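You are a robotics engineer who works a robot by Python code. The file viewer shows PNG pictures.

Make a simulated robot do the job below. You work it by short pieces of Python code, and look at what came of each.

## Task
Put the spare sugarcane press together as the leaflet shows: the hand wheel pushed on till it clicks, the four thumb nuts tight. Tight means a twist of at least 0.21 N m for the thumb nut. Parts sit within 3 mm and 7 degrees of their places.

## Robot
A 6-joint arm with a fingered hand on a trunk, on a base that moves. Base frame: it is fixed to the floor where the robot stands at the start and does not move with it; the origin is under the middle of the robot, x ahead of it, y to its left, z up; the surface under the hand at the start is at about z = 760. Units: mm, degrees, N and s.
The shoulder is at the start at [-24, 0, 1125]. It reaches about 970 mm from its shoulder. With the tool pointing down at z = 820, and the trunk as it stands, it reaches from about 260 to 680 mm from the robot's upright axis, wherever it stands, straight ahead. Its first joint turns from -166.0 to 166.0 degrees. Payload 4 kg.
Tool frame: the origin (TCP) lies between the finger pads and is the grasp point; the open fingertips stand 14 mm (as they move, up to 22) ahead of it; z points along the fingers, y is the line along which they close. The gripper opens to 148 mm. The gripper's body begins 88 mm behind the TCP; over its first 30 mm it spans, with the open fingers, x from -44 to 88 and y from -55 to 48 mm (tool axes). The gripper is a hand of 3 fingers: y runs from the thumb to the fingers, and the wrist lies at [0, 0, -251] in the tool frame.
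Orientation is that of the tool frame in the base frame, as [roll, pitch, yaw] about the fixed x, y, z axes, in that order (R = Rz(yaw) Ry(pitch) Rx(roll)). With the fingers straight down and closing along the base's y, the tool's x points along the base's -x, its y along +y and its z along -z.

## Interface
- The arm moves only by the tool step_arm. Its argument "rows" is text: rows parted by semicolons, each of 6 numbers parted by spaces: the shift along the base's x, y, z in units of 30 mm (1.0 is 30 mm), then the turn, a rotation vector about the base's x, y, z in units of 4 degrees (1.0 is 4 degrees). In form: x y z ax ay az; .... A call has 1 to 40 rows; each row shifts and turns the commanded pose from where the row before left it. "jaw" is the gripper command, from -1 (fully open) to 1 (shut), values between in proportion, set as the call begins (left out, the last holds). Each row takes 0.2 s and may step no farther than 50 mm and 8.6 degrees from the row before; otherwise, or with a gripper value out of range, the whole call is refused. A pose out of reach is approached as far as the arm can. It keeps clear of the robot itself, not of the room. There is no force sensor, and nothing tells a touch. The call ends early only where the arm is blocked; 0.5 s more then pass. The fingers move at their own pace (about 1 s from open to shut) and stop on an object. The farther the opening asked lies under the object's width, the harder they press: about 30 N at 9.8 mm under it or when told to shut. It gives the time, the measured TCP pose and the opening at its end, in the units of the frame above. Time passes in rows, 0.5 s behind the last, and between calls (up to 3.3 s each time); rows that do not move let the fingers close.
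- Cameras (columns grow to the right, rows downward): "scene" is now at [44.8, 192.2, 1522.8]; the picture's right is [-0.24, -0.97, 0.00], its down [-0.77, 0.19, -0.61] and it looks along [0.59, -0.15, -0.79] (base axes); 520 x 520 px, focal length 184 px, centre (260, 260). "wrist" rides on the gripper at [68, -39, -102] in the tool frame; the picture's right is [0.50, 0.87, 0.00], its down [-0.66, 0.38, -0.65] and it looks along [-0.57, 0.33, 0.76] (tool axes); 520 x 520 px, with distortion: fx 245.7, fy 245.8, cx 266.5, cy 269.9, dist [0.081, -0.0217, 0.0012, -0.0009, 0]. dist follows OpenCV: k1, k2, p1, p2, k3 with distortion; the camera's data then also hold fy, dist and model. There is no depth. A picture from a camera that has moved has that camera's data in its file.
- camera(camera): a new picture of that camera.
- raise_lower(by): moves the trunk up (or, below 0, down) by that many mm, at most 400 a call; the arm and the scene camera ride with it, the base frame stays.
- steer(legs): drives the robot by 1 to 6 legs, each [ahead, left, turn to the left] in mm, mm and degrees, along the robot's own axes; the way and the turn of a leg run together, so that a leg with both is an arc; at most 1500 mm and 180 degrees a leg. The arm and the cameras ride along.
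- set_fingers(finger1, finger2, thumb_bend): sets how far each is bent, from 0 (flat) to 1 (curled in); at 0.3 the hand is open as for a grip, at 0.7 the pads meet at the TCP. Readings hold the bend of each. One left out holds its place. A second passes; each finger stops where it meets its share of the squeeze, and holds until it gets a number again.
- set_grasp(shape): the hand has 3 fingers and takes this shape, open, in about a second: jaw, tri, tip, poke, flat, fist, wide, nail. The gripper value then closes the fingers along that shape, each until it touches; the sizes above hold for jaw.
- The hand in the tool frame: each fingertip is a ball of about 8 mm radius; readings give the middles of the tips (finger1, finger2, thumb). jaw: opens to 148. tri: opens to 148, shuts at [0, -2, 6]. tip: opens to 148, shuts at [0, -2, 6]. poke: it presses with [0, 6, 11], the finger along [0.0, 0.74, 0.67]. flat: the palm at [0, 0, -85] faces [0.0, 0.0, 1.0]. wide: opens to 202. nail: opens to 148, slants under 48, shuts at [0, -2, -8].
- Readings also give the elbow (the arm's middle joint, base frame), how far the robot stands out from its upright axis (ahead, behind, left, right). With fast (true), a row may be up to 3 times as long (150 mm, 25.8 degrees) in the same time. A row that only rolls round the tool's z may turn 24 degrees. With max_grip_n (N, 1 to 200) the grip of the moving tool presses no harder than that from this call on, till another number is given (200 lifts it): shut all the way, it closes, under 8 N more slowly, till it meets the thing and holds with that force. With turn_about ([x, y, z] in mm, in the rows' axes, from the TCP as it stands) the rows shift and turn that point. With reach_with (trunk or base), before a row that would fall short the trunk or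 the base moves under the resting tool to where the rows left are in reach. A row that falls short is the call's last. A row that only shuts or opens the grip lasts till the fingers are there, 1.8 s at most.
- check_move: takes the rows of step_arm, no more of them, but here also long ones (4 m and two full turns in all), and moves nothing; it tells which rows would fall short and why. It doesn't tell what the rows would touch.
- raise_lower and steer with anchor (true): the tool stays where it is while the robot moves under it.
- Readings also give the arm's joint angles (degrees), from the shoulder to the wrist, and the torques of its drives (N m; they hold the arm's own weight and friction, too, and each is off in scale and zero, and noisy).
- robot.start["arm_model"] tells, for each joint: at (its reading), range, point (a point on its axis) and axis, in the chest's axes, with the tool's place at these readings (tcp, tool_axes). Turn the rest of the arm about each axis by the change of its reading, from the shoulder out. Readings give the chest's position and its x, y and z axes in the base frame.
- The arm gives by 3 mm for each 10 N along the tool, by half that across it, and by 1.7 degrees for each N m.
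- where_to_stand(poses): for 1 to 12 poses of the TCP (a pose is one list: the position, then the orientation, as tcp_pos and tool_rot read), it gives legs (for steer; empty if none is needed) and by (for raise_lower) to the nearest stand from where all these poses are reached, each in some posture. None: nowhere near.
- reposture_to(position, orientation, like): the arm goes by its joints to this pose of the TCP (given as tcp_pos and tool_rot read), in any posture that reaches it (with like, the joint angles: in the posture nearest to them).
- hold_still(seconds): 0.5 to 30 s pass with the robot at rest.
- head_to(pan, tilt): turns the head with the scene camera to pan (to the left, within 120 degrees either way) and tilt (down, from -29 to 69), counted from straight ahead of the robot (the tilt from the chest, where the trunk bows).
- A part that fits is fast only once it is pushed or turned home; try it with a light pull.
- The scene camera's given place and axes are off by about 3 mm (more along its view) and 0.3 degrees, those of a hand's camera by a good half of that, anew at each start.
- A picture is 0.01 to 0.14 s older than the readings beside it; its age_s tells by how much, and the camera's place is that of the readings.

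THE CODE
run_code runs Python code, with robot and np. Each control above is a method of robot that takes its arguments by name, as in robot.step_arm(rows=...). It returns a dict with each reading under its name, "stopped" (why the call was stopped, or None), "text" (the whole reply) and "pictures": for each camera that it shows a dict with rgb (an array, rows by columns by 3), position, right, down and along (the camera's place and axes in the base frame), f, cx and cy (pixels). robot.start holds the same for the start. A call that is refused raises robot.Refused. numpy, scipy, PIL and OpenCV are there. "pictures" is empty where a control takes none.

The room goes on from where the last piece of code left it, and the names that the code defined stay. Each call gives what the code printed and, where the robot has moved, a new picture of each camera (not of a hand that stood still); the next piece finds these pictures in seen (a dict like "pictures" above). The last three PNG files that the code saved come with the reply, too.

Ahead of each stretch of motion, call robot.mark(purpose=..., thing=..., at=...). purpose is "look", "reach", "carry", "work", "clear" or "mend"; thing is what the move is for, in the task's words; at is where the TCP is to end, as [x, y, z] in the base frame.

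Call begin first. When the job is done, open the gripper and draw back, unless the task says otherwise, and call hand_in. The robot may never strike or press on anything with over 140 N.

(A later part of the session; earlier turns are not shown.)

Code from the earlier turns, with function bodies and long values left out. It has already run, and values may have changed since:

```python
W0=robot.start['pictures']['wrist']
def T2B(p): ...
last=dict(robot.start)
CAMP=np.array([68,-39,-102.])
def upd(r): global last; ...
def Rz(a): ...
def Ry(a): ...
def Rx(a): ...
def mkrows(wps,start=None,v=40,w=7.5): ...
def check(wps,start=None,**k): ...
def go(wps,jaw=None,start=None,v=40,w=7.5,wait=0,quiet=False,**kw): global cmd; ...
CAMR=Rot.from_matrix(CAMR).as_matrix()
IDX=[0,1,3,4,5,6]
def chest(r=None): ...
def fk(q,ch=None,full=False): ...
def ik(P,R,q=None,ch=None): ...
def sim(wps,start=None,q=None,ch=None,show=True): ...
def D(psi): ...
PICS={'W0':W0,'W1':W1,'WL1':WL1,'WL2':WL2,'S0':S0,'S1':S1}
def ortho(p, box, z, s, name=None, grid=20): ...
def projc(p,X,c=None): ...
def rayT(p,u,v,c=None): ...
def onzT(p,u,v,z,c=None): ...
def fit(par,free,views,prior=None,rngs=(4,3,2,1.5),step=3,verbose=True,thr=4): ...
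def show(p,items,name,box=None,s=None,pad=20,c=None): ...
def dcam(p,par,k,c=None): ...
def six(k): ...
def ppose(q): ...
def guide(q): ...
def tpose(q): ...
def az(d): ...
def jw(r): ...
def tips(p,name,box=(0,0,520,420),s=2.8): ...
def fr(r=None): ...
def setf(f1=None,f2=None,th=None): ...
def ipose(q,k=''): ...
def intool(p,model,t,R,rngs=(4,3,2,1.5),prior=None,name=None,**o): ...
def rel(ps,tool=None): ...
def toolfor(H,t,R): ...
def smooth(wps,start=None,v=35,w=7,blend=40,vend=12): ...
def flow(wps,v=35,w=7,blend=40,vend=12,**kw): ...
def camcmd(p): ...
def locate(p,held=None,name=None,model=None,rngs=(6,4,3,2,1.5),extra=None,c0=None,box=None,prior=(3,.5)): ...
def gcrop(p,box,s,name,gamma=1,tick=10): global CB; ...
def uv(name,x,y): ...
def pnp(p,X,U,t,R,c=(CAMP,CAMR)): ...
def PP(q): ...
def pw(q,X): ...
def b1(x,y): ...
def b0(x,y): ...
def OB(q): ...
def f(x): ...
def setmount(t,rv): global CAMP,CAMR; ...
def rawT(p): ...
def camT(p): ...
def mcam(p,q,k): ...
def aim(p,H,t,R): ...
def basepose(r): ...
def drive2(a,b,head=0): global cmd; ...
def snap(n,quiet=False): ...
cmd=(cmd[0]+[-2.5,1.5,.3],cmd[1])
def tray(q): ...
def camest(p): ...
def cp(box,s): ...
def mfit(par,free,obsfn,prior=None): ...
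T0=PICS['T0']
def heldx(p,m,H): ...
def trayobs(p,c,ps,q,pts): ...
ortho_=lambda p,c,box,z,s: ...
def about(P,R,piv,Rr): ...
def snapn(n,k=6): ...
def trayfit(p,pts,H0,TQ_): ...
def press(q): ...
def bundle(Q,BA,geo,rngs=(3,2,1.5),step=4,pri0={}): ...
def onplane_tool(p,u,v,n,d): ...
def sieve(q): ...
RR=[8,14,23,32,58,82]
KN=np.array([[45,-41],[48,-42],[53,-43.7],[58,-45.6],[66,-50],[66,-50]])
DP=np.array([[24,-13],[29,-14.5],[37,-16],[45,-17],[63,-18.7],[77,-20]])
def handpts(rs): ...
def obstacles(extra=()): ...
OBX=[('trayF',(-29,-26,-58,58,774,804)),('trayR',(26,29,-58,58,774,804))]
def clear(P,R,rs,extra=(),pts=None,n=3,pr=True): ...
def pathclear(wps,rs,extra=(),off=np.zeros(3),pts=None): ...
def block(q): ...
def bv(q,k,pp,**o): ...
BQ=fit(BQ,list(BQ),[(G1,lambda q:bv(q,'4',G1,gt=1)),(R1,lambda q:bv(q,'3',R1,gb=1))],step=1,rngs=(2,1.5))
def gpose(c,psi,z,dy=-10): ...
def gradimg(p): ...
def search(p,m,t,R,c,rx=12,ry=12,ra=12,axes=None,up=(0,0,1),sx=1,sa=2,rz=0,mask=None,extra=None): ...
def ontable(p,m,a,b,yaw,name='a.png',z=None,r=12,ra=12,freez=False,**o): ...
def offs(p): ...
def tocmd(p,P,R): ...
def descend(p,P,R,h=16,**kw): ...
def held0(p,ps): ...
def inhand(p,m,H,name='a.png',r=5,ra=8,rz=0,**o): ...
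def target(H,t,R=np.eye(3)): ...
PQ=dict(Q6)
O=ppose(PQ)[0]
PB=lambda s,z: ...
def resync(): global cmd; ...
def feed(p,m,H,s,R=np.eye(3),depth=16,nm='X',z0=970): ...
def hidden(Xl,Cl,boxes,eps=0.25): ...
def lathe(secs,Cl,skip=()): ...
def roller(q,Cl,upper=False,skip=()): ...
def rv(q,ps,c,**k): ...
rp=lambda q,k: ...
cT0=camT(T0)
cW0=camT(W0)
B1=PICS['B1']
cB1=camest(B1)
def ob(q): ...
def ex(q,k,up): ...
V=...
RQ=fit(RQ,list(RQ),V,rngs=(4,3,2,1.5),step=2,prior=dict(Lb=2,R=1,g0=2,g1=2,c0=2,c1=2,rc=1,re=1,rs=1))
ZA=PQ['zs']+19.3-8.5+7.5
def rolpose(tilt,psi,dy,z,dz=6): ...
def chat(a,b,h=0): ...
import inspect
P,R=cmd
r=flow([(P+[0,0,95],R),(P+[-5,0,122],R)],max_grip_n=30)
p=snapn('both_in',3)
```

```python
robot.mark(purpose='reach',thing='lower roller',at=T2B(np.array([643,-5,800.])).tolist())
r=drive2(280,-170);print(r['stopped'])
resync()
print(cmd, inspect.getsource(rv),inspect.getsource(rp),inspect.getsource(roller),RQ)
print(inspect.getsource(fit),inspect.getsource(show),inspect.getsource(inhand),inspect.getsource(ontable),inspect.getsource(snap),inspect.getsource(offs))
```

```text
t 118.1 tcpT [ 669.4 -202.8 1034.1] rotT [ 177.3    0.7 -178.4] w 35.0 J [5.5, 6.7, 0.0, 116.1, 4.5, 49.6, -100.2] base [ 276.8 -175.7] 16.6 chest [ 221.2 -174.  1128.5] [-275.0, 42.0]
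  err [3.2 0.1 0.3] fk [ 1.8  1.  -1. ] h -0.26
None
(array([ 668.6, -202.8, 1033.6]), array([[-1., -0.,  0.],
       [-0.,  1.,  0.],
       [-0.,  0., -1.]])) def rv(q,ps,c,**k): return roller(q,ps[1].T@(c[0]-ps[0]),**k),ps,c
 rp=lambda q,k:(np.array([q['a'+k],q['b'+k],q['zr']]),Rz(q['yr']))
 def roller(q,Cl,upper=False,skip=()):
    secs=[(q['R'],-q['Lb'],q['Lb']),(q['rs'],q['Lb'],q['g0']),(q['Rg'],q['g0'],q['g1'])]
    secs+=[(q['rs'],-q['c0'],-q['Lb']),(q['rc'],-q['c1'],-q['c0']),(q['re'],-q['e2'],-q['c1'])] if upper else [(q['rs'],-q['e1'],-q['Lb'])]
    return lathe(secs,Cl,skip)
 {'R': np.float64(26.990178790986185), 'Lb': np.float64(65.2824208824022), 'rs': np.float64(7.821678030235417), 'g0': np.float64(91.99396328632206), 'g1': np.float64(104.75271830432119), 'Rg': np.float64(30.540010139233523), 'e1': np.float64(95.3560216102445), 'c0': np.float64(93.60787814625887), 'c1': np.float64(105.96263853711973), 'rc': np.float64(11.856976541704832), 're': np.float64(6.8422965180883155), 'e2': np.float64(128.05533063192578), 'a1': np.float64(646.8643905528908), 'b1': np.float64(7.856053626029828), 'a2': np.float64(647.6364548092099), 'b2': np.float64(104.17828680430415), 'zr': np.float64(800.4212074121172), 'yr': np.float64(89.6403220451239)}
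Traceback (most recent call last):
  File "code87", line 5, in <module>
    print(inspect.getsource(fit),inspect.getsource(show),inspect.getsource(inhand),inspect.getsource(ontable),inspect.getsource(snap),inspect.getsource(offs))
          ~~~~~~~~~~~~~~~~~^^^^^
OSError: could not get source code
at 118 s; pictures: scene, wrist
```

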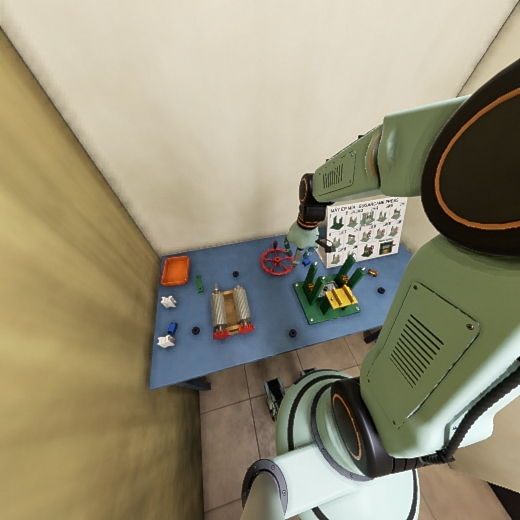

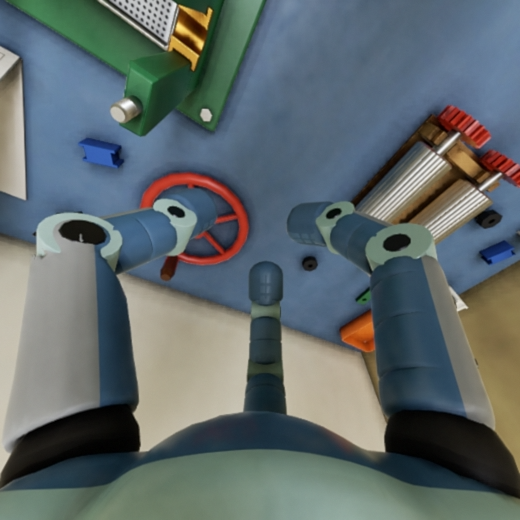

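```python
np.set_printoptions(precision=2,suppress=True)
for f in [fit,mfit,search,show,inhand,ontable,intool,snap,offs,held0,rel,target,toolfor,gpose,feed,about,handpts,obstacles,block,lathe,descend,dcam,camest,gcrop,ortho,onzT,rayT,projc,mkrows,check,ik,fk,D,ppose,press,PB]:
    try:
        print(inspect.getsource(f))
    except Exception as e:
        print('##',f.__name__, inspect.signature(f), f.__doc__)
print(cmd)
print(PQ,BQ)
```

```text
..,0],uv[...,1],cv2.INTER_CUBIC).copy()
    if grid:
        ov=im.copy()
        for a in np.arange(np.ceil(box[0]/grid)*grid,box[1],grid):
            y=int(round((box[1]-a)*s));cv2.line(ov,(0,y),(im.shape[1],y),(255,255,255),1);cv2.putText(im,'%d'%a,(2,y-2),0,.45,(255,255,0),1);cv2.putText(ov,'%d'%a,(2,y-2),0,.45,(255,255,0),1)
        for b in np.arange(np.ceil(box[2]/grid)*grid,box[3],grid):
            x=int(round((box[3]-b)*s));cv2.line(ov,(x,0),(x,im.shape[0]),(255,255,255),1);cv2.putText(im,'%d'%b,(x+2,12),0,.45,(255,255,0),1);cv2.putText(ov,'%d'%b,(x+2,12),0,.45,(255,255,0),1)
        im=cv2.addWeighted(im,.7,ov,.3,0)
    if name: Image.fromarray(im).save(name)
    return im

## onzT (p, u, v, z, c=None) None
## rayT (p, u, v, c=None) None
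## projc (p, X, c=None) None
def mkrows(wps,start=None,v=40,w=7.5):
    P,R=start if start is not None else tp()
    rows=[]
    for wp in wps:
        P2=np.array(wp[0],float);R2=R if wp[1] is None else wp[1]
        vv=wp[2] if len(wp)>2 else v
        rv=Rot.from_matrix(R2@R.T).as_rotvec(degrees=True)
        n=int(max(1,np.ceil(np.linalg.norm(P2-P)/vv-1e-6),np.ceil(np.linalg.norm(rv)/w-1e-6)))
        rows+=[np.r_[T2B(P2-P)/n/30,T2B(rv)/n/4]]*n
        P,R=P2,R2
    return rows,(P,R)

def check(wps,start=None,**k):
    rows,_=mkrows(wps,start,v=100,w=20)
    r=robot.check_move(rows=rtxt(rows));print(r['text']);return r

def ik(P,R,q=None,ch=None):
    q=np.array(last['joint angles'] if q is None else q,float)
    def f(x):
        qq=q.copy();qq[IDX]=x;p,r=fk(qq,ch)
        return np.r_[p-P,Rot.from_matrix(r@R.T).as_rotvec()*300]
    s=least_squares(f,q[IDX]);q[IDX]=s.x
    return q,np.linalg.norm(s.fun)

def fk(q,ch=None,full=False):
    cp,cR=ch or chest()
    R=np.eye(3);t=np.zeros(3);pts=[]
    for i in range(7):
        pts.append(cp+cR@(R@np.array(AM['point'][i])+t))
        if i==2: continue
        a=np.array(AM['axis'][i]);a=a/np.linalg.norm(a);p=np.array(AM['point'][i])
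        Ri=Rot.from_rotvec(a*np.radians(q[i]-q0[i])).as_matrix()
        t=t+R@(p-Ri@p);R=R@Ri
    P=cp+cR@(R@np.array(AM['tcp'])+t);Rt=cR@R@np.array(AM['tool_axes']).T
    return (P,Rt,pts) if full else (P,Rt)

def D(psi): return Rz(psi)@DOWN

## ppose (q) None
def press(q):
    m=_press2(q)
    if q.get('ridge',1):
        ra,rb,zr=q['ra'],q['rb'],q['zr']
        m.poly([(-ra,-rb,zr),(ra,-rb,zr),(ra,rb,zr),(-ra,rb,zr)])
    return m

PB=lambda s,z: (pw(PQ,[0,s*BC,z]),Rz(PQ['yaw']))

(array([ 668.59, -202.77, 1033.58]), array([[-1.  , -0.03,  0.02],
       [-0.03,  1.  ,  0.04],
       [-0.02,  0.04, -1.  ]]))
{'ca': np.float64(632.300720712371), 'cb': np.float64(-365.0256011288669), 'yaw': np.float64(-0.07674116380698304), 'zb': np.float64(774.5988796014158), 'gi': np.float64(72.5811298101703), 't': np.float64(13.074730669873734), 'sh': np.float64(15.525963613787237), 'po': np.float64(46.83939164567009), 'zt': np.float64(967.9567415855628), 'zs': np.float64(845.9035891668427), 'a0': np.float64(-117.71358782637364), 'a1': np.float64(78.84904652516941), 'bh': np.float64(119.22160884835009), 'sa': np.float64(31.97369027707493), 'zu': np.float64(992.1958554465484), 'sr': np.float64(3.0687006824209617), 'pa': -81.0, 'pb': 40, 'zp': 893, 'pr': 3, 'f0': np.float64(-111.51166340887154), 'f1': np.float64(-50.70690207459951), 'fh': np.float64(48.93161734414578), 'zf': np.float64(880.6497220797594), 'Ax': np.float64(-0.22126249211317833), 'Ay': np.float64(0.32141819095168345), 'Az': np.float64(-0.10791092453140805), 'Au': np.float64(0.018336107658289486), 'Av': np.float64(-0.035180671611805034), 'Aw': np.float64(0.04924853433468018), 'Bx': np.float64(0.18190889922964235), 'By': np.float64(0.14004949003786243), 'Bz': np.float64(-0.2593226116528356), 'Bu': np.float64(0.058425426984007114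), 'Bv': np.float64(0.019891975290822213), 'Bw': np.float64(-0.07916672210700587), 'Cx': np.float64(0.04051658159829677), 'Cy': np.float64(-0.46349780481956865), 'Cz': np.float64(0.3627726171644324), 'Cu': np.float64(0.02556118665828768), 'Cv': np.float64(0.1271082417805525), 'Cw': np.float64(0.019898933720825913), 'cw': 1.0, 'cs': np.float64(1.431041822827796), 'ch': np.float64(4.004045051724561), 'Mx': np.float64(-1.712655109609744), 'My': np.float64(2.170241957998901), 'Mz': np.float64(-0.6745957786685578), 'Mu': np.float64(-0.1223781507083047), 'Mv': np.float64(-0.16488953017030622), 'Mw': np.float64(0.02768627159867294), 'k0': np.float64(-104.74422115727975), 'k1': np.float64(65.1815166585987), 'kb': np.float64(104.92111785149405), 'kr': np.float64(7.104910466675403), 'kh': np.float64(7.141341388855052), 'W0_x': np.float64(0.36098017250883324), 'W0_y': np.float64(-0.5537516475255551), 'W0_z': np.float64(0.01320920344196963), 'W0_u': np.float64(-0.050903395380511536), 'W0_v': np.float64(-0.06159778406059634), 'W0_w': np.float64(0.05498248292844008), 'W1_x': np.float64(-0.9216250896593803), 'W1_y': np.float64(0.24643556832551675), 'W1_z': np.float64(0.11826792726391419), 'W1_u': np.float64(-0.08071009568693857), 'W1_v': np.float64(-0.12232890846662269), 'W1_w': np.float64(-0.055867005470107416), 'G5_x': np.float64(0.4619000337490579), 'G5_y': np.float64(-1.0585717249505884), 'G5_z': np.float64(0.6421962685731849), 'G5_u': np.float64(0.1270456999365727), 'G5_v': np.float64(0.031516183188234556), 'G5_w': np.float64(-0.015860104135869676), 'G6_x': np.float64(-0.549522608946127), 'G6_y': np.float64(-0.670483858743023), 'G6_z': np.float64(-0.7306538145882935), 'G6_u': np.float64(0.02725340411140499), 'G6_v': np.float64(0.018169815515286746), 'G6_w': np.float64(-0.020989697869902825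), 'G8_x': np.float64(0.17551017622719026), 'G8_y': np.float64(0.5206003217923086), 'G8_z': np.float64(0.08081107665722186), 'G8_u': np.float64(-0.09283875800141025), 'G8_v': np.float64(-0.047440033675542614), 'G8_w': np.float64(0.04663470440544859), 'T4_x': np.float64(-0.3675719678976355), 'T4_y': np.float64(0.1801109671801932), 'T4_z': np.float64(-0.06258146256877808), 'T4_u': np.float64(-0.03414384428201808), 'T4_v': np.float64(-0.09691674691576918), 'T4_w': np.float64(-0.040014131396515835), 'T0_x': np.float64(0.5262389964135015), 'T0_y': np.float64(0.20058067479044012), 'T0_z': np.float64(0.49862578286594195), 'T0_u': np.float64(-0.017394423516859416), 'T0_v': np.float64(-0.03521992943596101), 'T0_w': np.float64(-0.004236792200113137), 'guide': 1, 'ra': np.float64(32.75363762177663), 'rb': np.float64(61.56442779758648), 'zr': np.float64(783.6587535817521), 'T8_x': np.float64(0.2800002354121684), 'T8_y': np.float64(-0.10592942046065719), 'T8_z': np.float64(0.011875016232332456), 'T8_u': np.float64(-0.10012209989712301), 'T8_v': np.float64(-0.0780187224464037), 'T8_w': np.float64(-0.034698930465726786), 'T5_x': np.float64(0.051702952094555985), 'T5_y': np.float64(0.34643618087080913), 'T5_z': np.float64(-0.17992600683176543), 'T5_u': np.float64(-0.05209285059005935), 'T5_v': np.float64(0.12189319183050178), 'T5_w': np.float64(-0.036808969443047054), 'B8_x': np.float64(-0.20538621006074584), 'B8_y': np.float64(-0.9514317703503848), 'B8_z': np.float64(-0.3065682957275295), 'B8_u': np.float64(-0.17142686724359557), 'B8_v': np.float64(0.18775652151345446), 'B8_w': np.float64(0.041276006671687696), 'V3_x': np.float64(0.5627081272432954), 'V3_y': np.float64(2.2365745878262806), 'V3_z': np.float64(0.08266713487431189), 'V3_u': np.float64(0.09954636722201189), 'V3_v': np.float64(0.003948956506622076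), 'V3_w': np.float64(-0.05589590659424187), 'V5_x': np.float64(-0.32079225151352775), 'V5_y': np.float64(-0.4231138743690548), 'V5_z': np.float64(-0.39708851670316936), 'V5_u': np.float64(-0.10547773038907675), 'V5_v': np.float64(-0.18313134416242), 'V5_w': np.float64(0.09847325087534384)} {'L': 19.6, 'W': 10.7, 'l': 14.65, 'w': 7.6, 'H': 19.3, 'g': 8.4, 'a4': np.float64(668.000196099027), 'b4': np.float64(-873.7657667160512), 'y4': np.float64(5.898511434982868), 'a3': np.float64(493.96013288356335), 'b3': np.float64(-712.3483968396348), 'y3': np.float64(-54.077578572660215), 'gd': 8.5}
at 118 s; pictures: none, as the robot has not moved
```

```python
Rp=D(-180.4);Pp=np.array([643,7.9,800.4])-Rp@[0,-12.5,0]
wps=[(np.array([655,-95,985.]),D(-90)),(Pp+[0,0,95],D(-165)),(Pp+[0,0,62],Rp)]
sim(wps,start=cmd)
robot.mark(purpose='reach',thing='lower roller',at=T2B(Pp).tolist())
r=flow(wps,jaw=jw(57));print(r['stopped'],fr())
p=snapn('R1',4)
c=camest(p)
q=dict(RQ)
q=fit(q,['a1','b1','yr'],[(p,lambda q:rv(q,rp(q,'1'),c),{})],step=1.5,rngs=(4,3,2,1.5))
show(p,[rv(q,rp(q,'1'),c),rv(q,rp(q,'2'),c,upper=True)],'a.png',box=(0,0,520,520),s=2)
```

```text
[655. -95. 985.] [-11.88  10.8  120.03  -2.37  41.77  13.28] 
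[642.91  -4.6  895.4 ] [-24.    23.62 119.8   -6.24  29.8  103.97] 
[642.91  -4.6  862.4 ] [-23.76  28.01 119.88  -7.18  25.35 120.21] 
t 124.4 tcpT [644.43  -3.32 863.1 ] rotT [179.5  -0.5  -0.3] w 97.3 J [-24.4, 27.9, 0.0, 120.1, -9.1, 25.0, 122.5] base [ 276.86 -175.46] 16.6 chest [ 222.16 -173.35 1130.  ] [-275.0, 42.0]
  err [1.51 1.28 0.7 ] [-0.5 -0.5  0.1]
None [[57.3   6.1 ]
 [55.74  6.5 ]
 [57.2   6.6 ]]
R1 cam-cmd [1.57 3.11 2.03] [-0.4, -0.54, 0.22] read-cmd [1.51 1.28 0.7 ] fk-cmd [0.65 2.37 1.77] mean [0.91 2.25 1.5 ]
a1=648.19(0.03) b1=7.29(0.03) yr=89.57(0.03) | n [653] rms 0.32
a.png box [0, 0, 520, 520] s 2
at 124 s; pictures: scene, wrist, a.png
```

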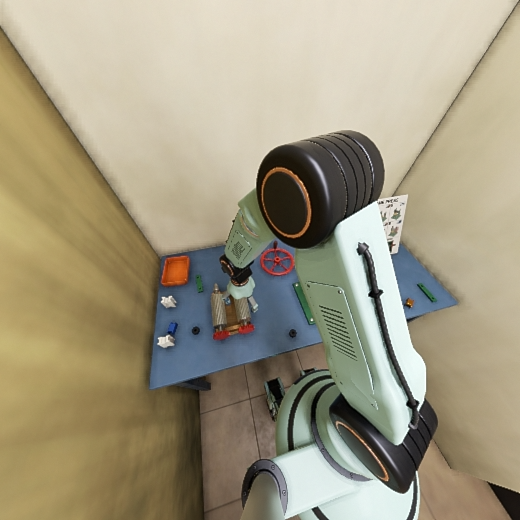

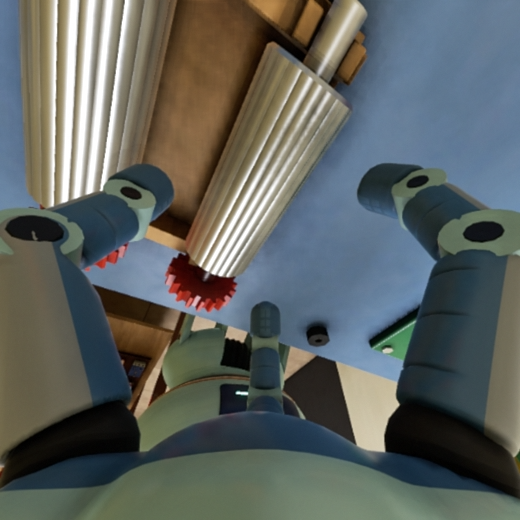

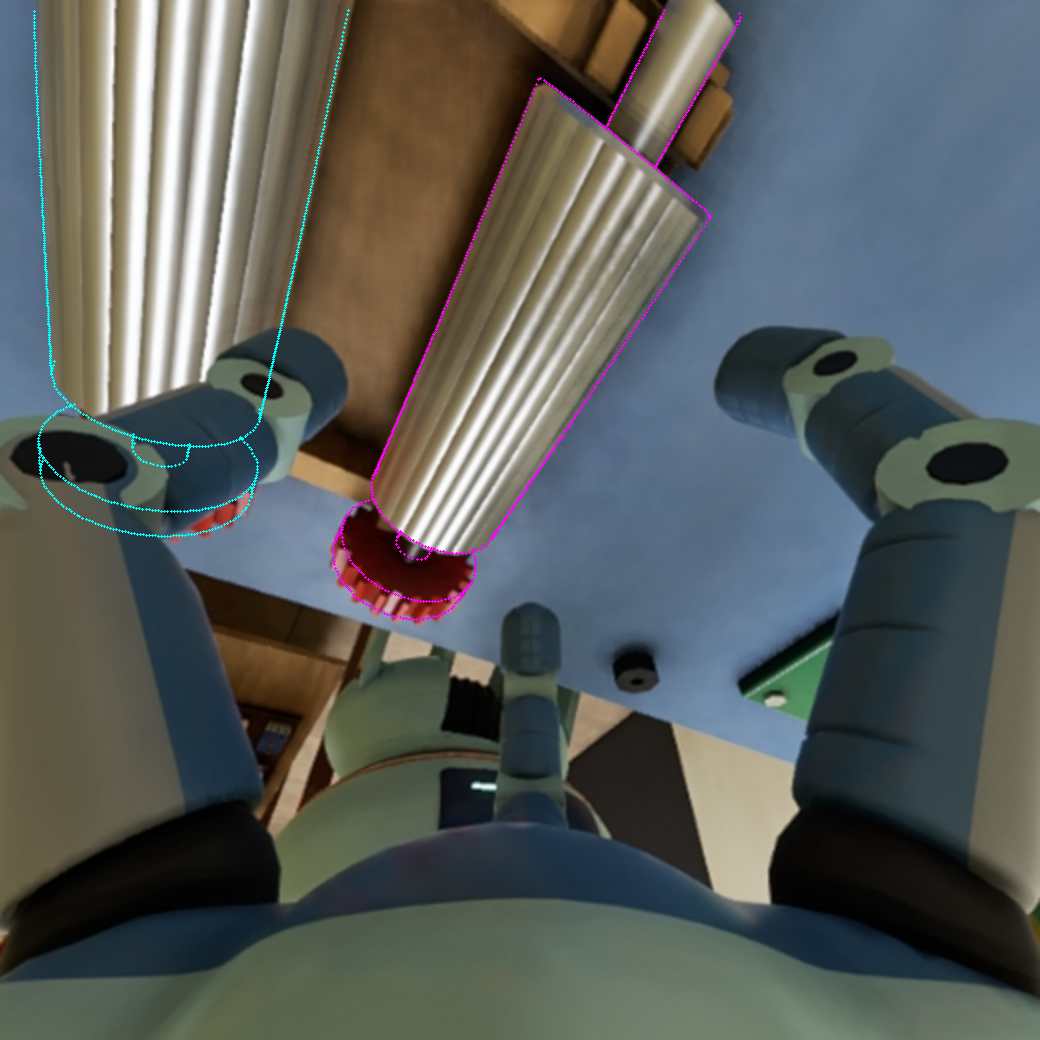

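```python
q1=q
Rp=D(q['yr']-270);Pp=np.array([q['a1']-3,q['b1'],799.9])-Rp@[0,-12.5,0]
r=descend(p,Pp,Rp,h=20);print(r['stopped'])
r=go([(cmd[0],cmd[1])],start=cmd,jaw=1,max_grip_n=30,wait=2);print(fr(),r['fingertips'],r['joint torques'])
p=snapn('R2',4)
H0=held0(p,rp(q1,'1'));print(H0)
def rh(H,upper=False): return roller(RQ,H[1].T@(CAMP-H[0]),upper=upper)
show(p,[(rh(H0),H0,(CAMP,CAMR))],'a.png',box=(0,0,520,520),s=2)
```

```text
t 125.9 tcpT [644.7   -5.18 798.5 ] rotT [179.5   0.2  -0.7] w 97.3 J [-23.3, 37.3, 0.0, 118.4, -11.1, 17.9, 124.2] base [ 276.86 -175.46] 16.6 chest [ 222.28 -173.28 1130.  ] [-275.0, 42.0]
  err [0.52 2.28 0.1 ] [-0.78 -0.17 -0.11]
None
t 128.2 tcpT [644.46  -6.67 799.3 ] rotT [179.5   0.2  -0.7] w 64.0 J [-23.3, 37.2, 0.0, 118.5, -11.2, 17.9, 124.1] base [ 276.86 -175.46] 16.6 chest [ 222.1  -173.54 1130.  ] [-275.0, 42.0]
  err [0.28 0.79 0.9 ] [-0.78 -0.17 -0.11]
[[36.88  5.8 ]
 [33.89  6.7 ]
 [46.8   6.  ]] [[31.3, 19.5, 5.8], [-28.4, 18.5, 6.7], [-0.2, -46.8, 6.0]] [-2.18, -19.78, 2.04, -3.68, -0.02, -0.73, -0.02]
R2 cam-cmd [ 2.01  1.95 -0.56] [-0.52, -0.32, 0.11] read-cmd [0.28 0.79 0.9 ] fk-cmd [-0.38  1.36  0.51] mean [0.3  1.37 0.28]
(array([  3.58, -13.42,  -1.77]), array([[-0., -1., -0.],
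       [-1.,  0.,  0.],
       [-0.,  0., -1.]]))
a.png box [0, 0, 520, 520] s 2
at 128 s; pictures: scene, wrist, a.png
```

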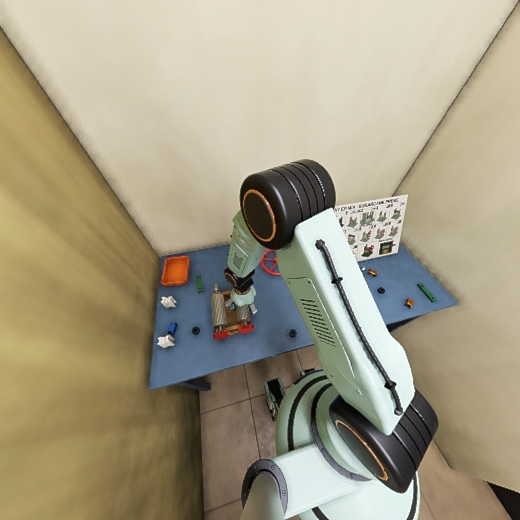

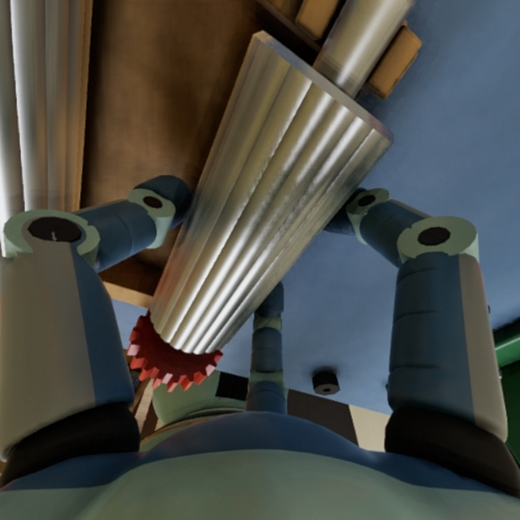

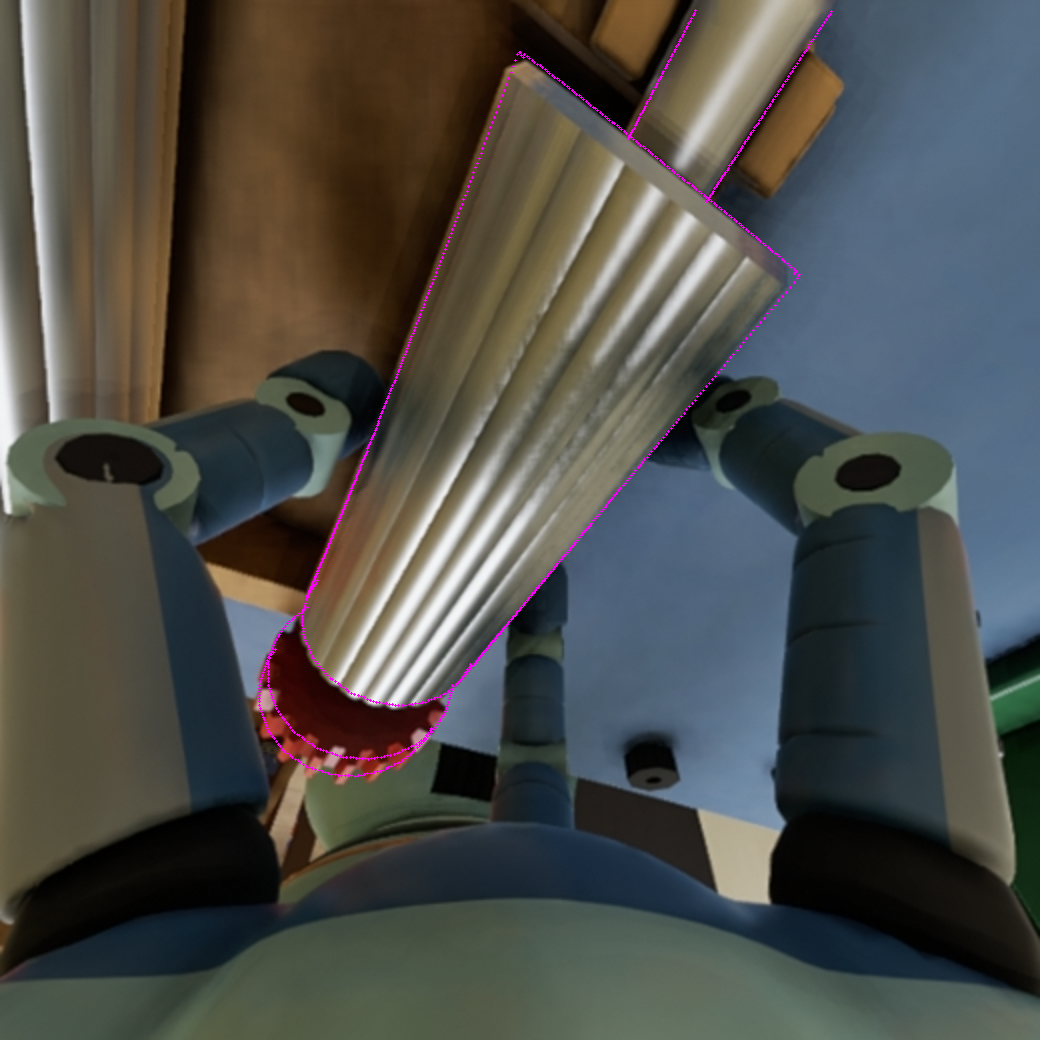

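```python
robot.mark(purpose='carry',thing='lower roller',at=T2B(O+[0,0,866]).tolist())
P,R=cmd
r=go([(P+[0,0,10],R,5),(P+[0,0,30],R,10),(P+[0,0,70],R,20)],start=cmd);print(r['stopped'],fr(),r['fingertips'],r['joint torques'])
p=snapn('R3',4)
def rinhand(p,H,upper=False,name='a.png'):
    q=dict(x=0.,y=0.,z=0.,u=0.,w=0.)
    def fn(q):
        Hh=(H[0]+[q['x'],q['y'],q['z']],H[1]@Rx(q['u'])@Rz(q['w']));return rh(Hh,upper),Hh,(CAMP,CAMR)
    q=fit(q,list(q),[(p,fn,{})],step=1.5,rngs=(8,6,4,3,2,1.5),prior=dict(x=4,y=4,z=4,u=3,w=3))
    if name: show(p,[fn(q)],name,box=(0,0,520,520),s=2)
    Hh=fn(q)[1];print('H',Hh[0].round(2).tolist(),'axis',Hh[1][:,1].round(4).tolist());return Hh
H=rinhand(p,H0)
```

```text
t 129.9 tcpT [644.9   -5.55 867.2 ] rotT [179.6  -0.1  -0.6] w 54.6 J [-23.8, 27.4, 0.0, 119.9, -8.0, 26.0, 121.2] base [ 276.86 -175.46] 16.6 chest [ 222.18 -173.25 1130.  ] [-275.0, 42.0]
  err [ 0.72  1.91 -1.2 ] [-0.68 -0.47 -0.01]
None [[35.23  6.5 ]
 [10.53  6.6 ]
 [49.7   5.2 ]] [[30.8, 17.1, 6.5], [-9.1, 5.3, 6.6], [-0.1, -49.7, 5.2]] [-0.06, -16.68, 2.21, -4.39, -0.1, -0.07, -0.05]
R3 cam-cmd [ 1.93  1.94 -0.16] [-0.67, -0.49, 0.07] read-cmd [ 0.72  1.91 -1.2 ] fk-cmd [ 0.24  1.83 -0.21] mean [ 0.63  1.89 -0.52]
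x=-1.10(0.02) y=0.29(0.04) z=-1.84(0.12) u=-0.73(0.04) w=-0.11(0.04) | n [430] rms 0.27
a.png box [0, 0, 520, 520] s 2
H [2.48, -13.12, -3.61] axis [-0.9999, -0.0004, 0.0155]
at 131 s; pictures: scene, wrist, a.png
```

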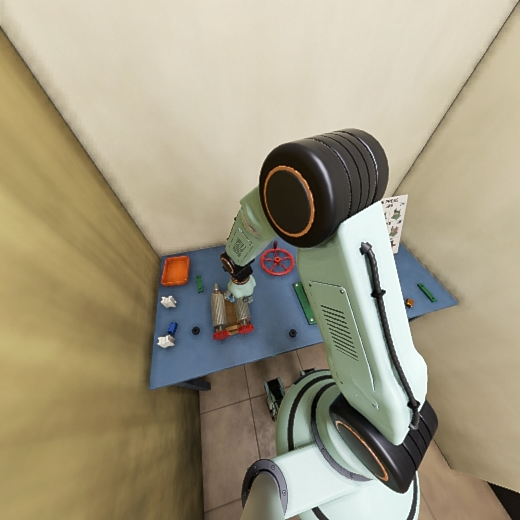

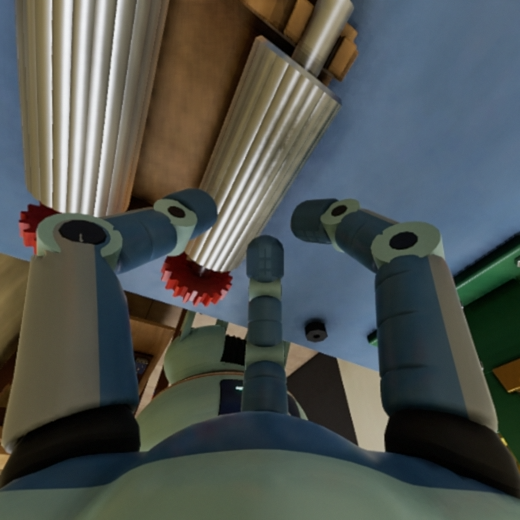

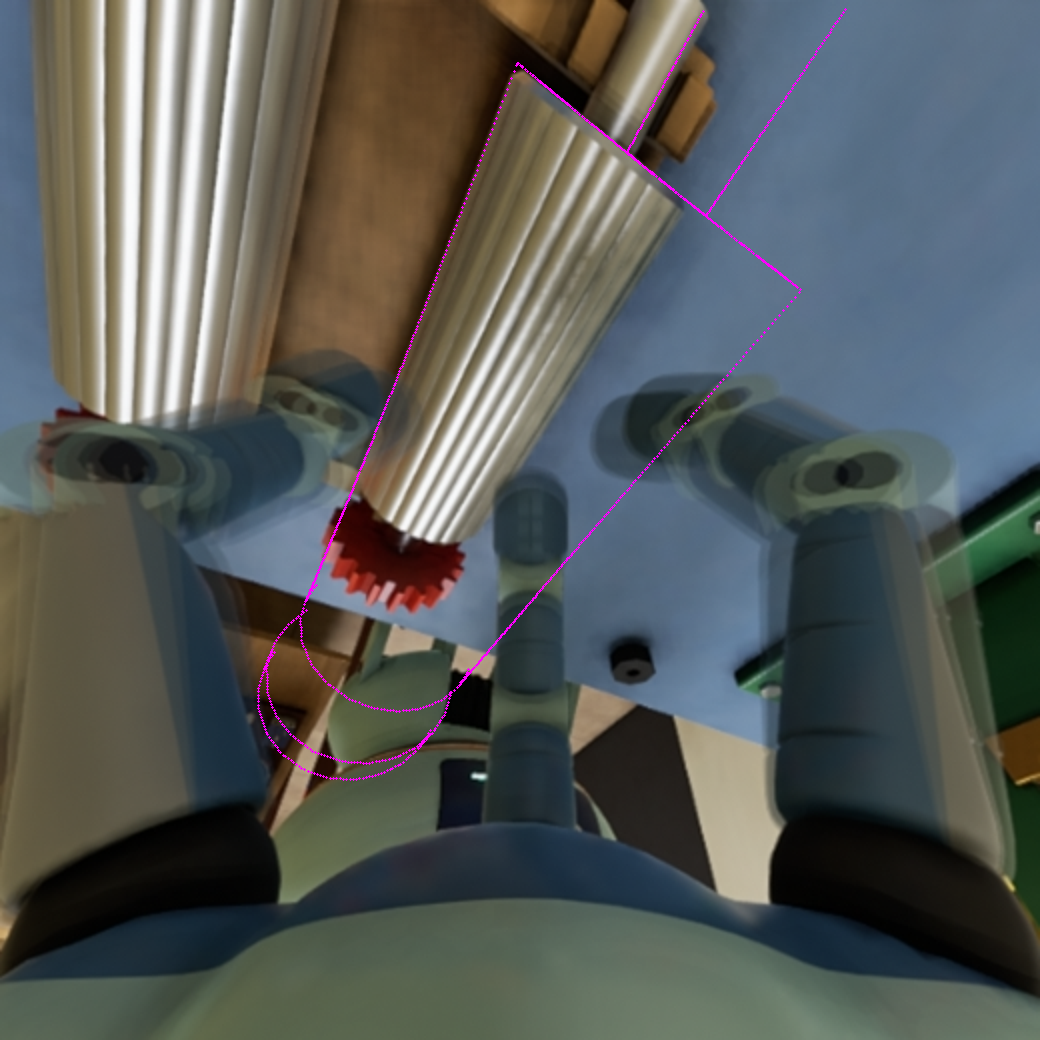

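```python
last_=upd(robot.camera(camera='wrist')) if False else None
p=snapn('R4',6);c=camest(p)
q=dict(q1)
q=fit(q,['a1','b1','yr'],[(p,lambda q:rv(q,rp(q,'1'),c),{})],step=1.5,rngs=(6,4,3,2,1.5))
show(p,[rv(q,rp(q,'1'),c),rv(q,rp(q,'2'),c,upper=True)],'a.png',box=(0,0,520,520),s=2)
q2=q
A=ortho(PICS['R1'],800,(520,780,-50,160),4,None,0) if False else None
gcrop(PICS['R1'],(140,0,380,330),3,'b.png',0.8);gcrop(p,(140,0,380,330),3,'c.png',0.8)
print(robot.camera(camera='wrist')['text'])
```

```text
R4 cam-cmd [ 1.91  1.81 -0.15] [-0.68, -0.48, 0.08] read-cmd [ 0.72  1.91 -1.2 ] fk-cmd [ 0.24  1.83 -0.21] mean [ 0.62  1.85 -0.52]
a1=648.08(0.03) b1=9.62(0.04) yr=89.70(0.04) | n [530] rms 0.34
a.png box [0, 0, 520, 520] s 2
taken
at 132 s; pictures: a.png, b.png, c.png
```

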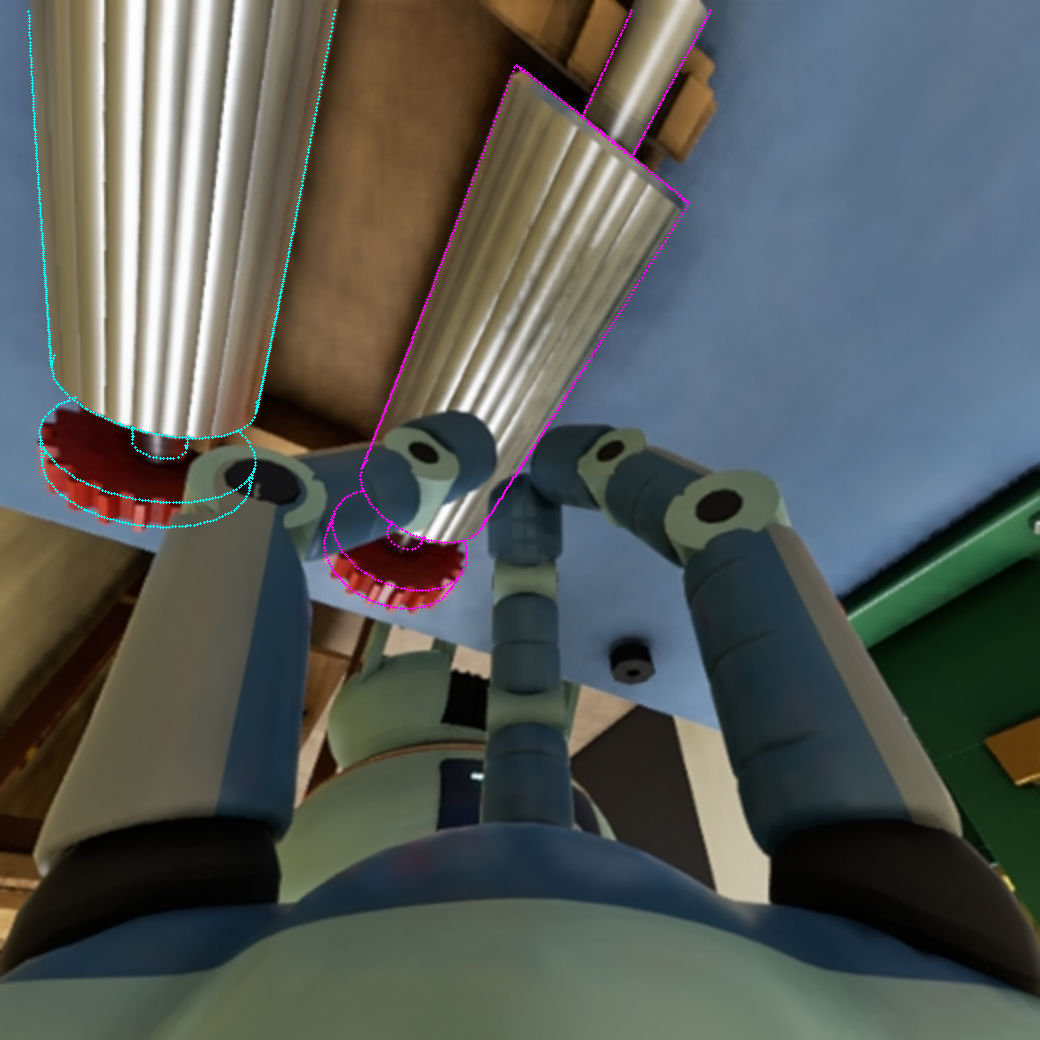

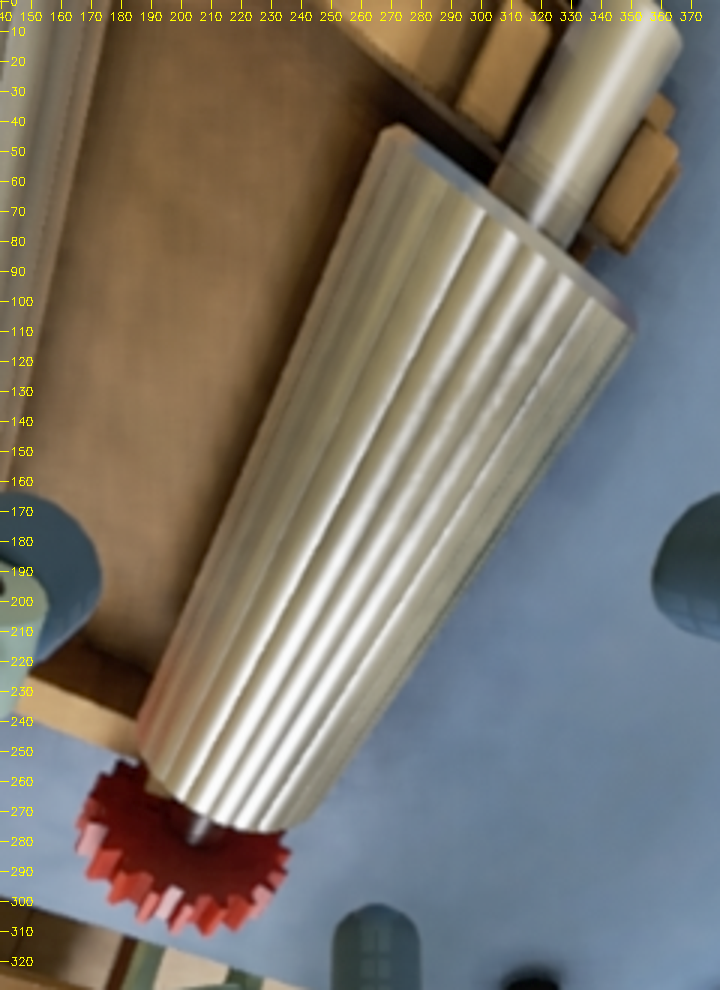

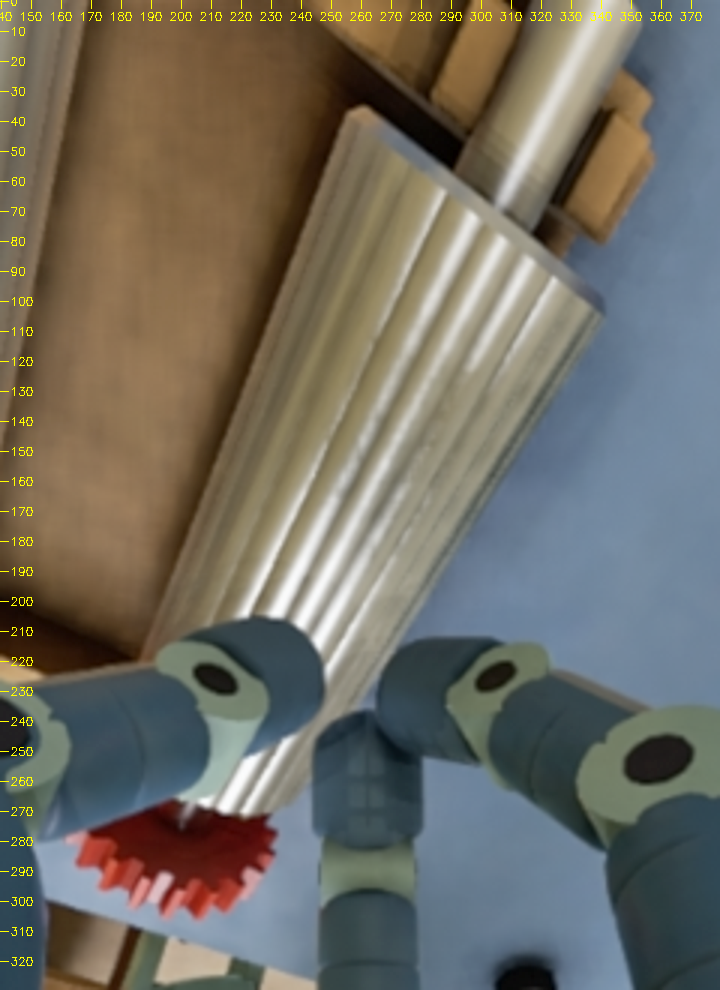

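```python
print(RR,KN,DP)
gcrop(PICS['_'],(330,90,520,260),5.5,'a.png',0.6)
gcrop(PICS['R2'],(60,0,440,330),2.8,'b.png',0.55)
print(list(PICS.keys()))
s=robot.camera(camera='scene')['pictures']['scene'];gcrop(s,(195,270,275,350),12,'c.png',0.7)
```

```text
[8, 14, 23, 32, 58, 82] [[ 45.  -41. ]
 [ 48.  -42. ]
 [ 53.  -43.7]
 [ 58.  -45.6]
 [ 66.  -50. ]
 [ 66.  -50. ]] [[ 24.  -13. ]
 [ 29.  -14.5]
 [ 37.  -16. ]
 [ 45.  -17. ]
 [ 63.  -18.7]
 [ 77.  -20. ]]
['W0', 'W1', 'WL1', 'WL2', 'S0', 'S1', 'R1', 'G1', 'G2', 'G3', 'G4', 'G5', 'G6', 'G7', 'G8', 'S3', 'T0', 'T1', 'T2', 'T3', 'T4', 'T5', 'T6', 'T7', 'T8', 'T9', 'T10', 'T11', 'V1', 'V2', 'V3', 'V4', 'V5', 'B1', 'B2', 'B3', 'B4', 'B5', 'B6', 'B7', 'B8', 'B9', 'B10', 'B11', 'B12', 'S4', '_', 'C1', 'C2', 'C3', 'C4', 'C5', 'both_in', 'R2', 'R3', 'R4']
at 132 s; pictures: a.png, b.png, c.png
```

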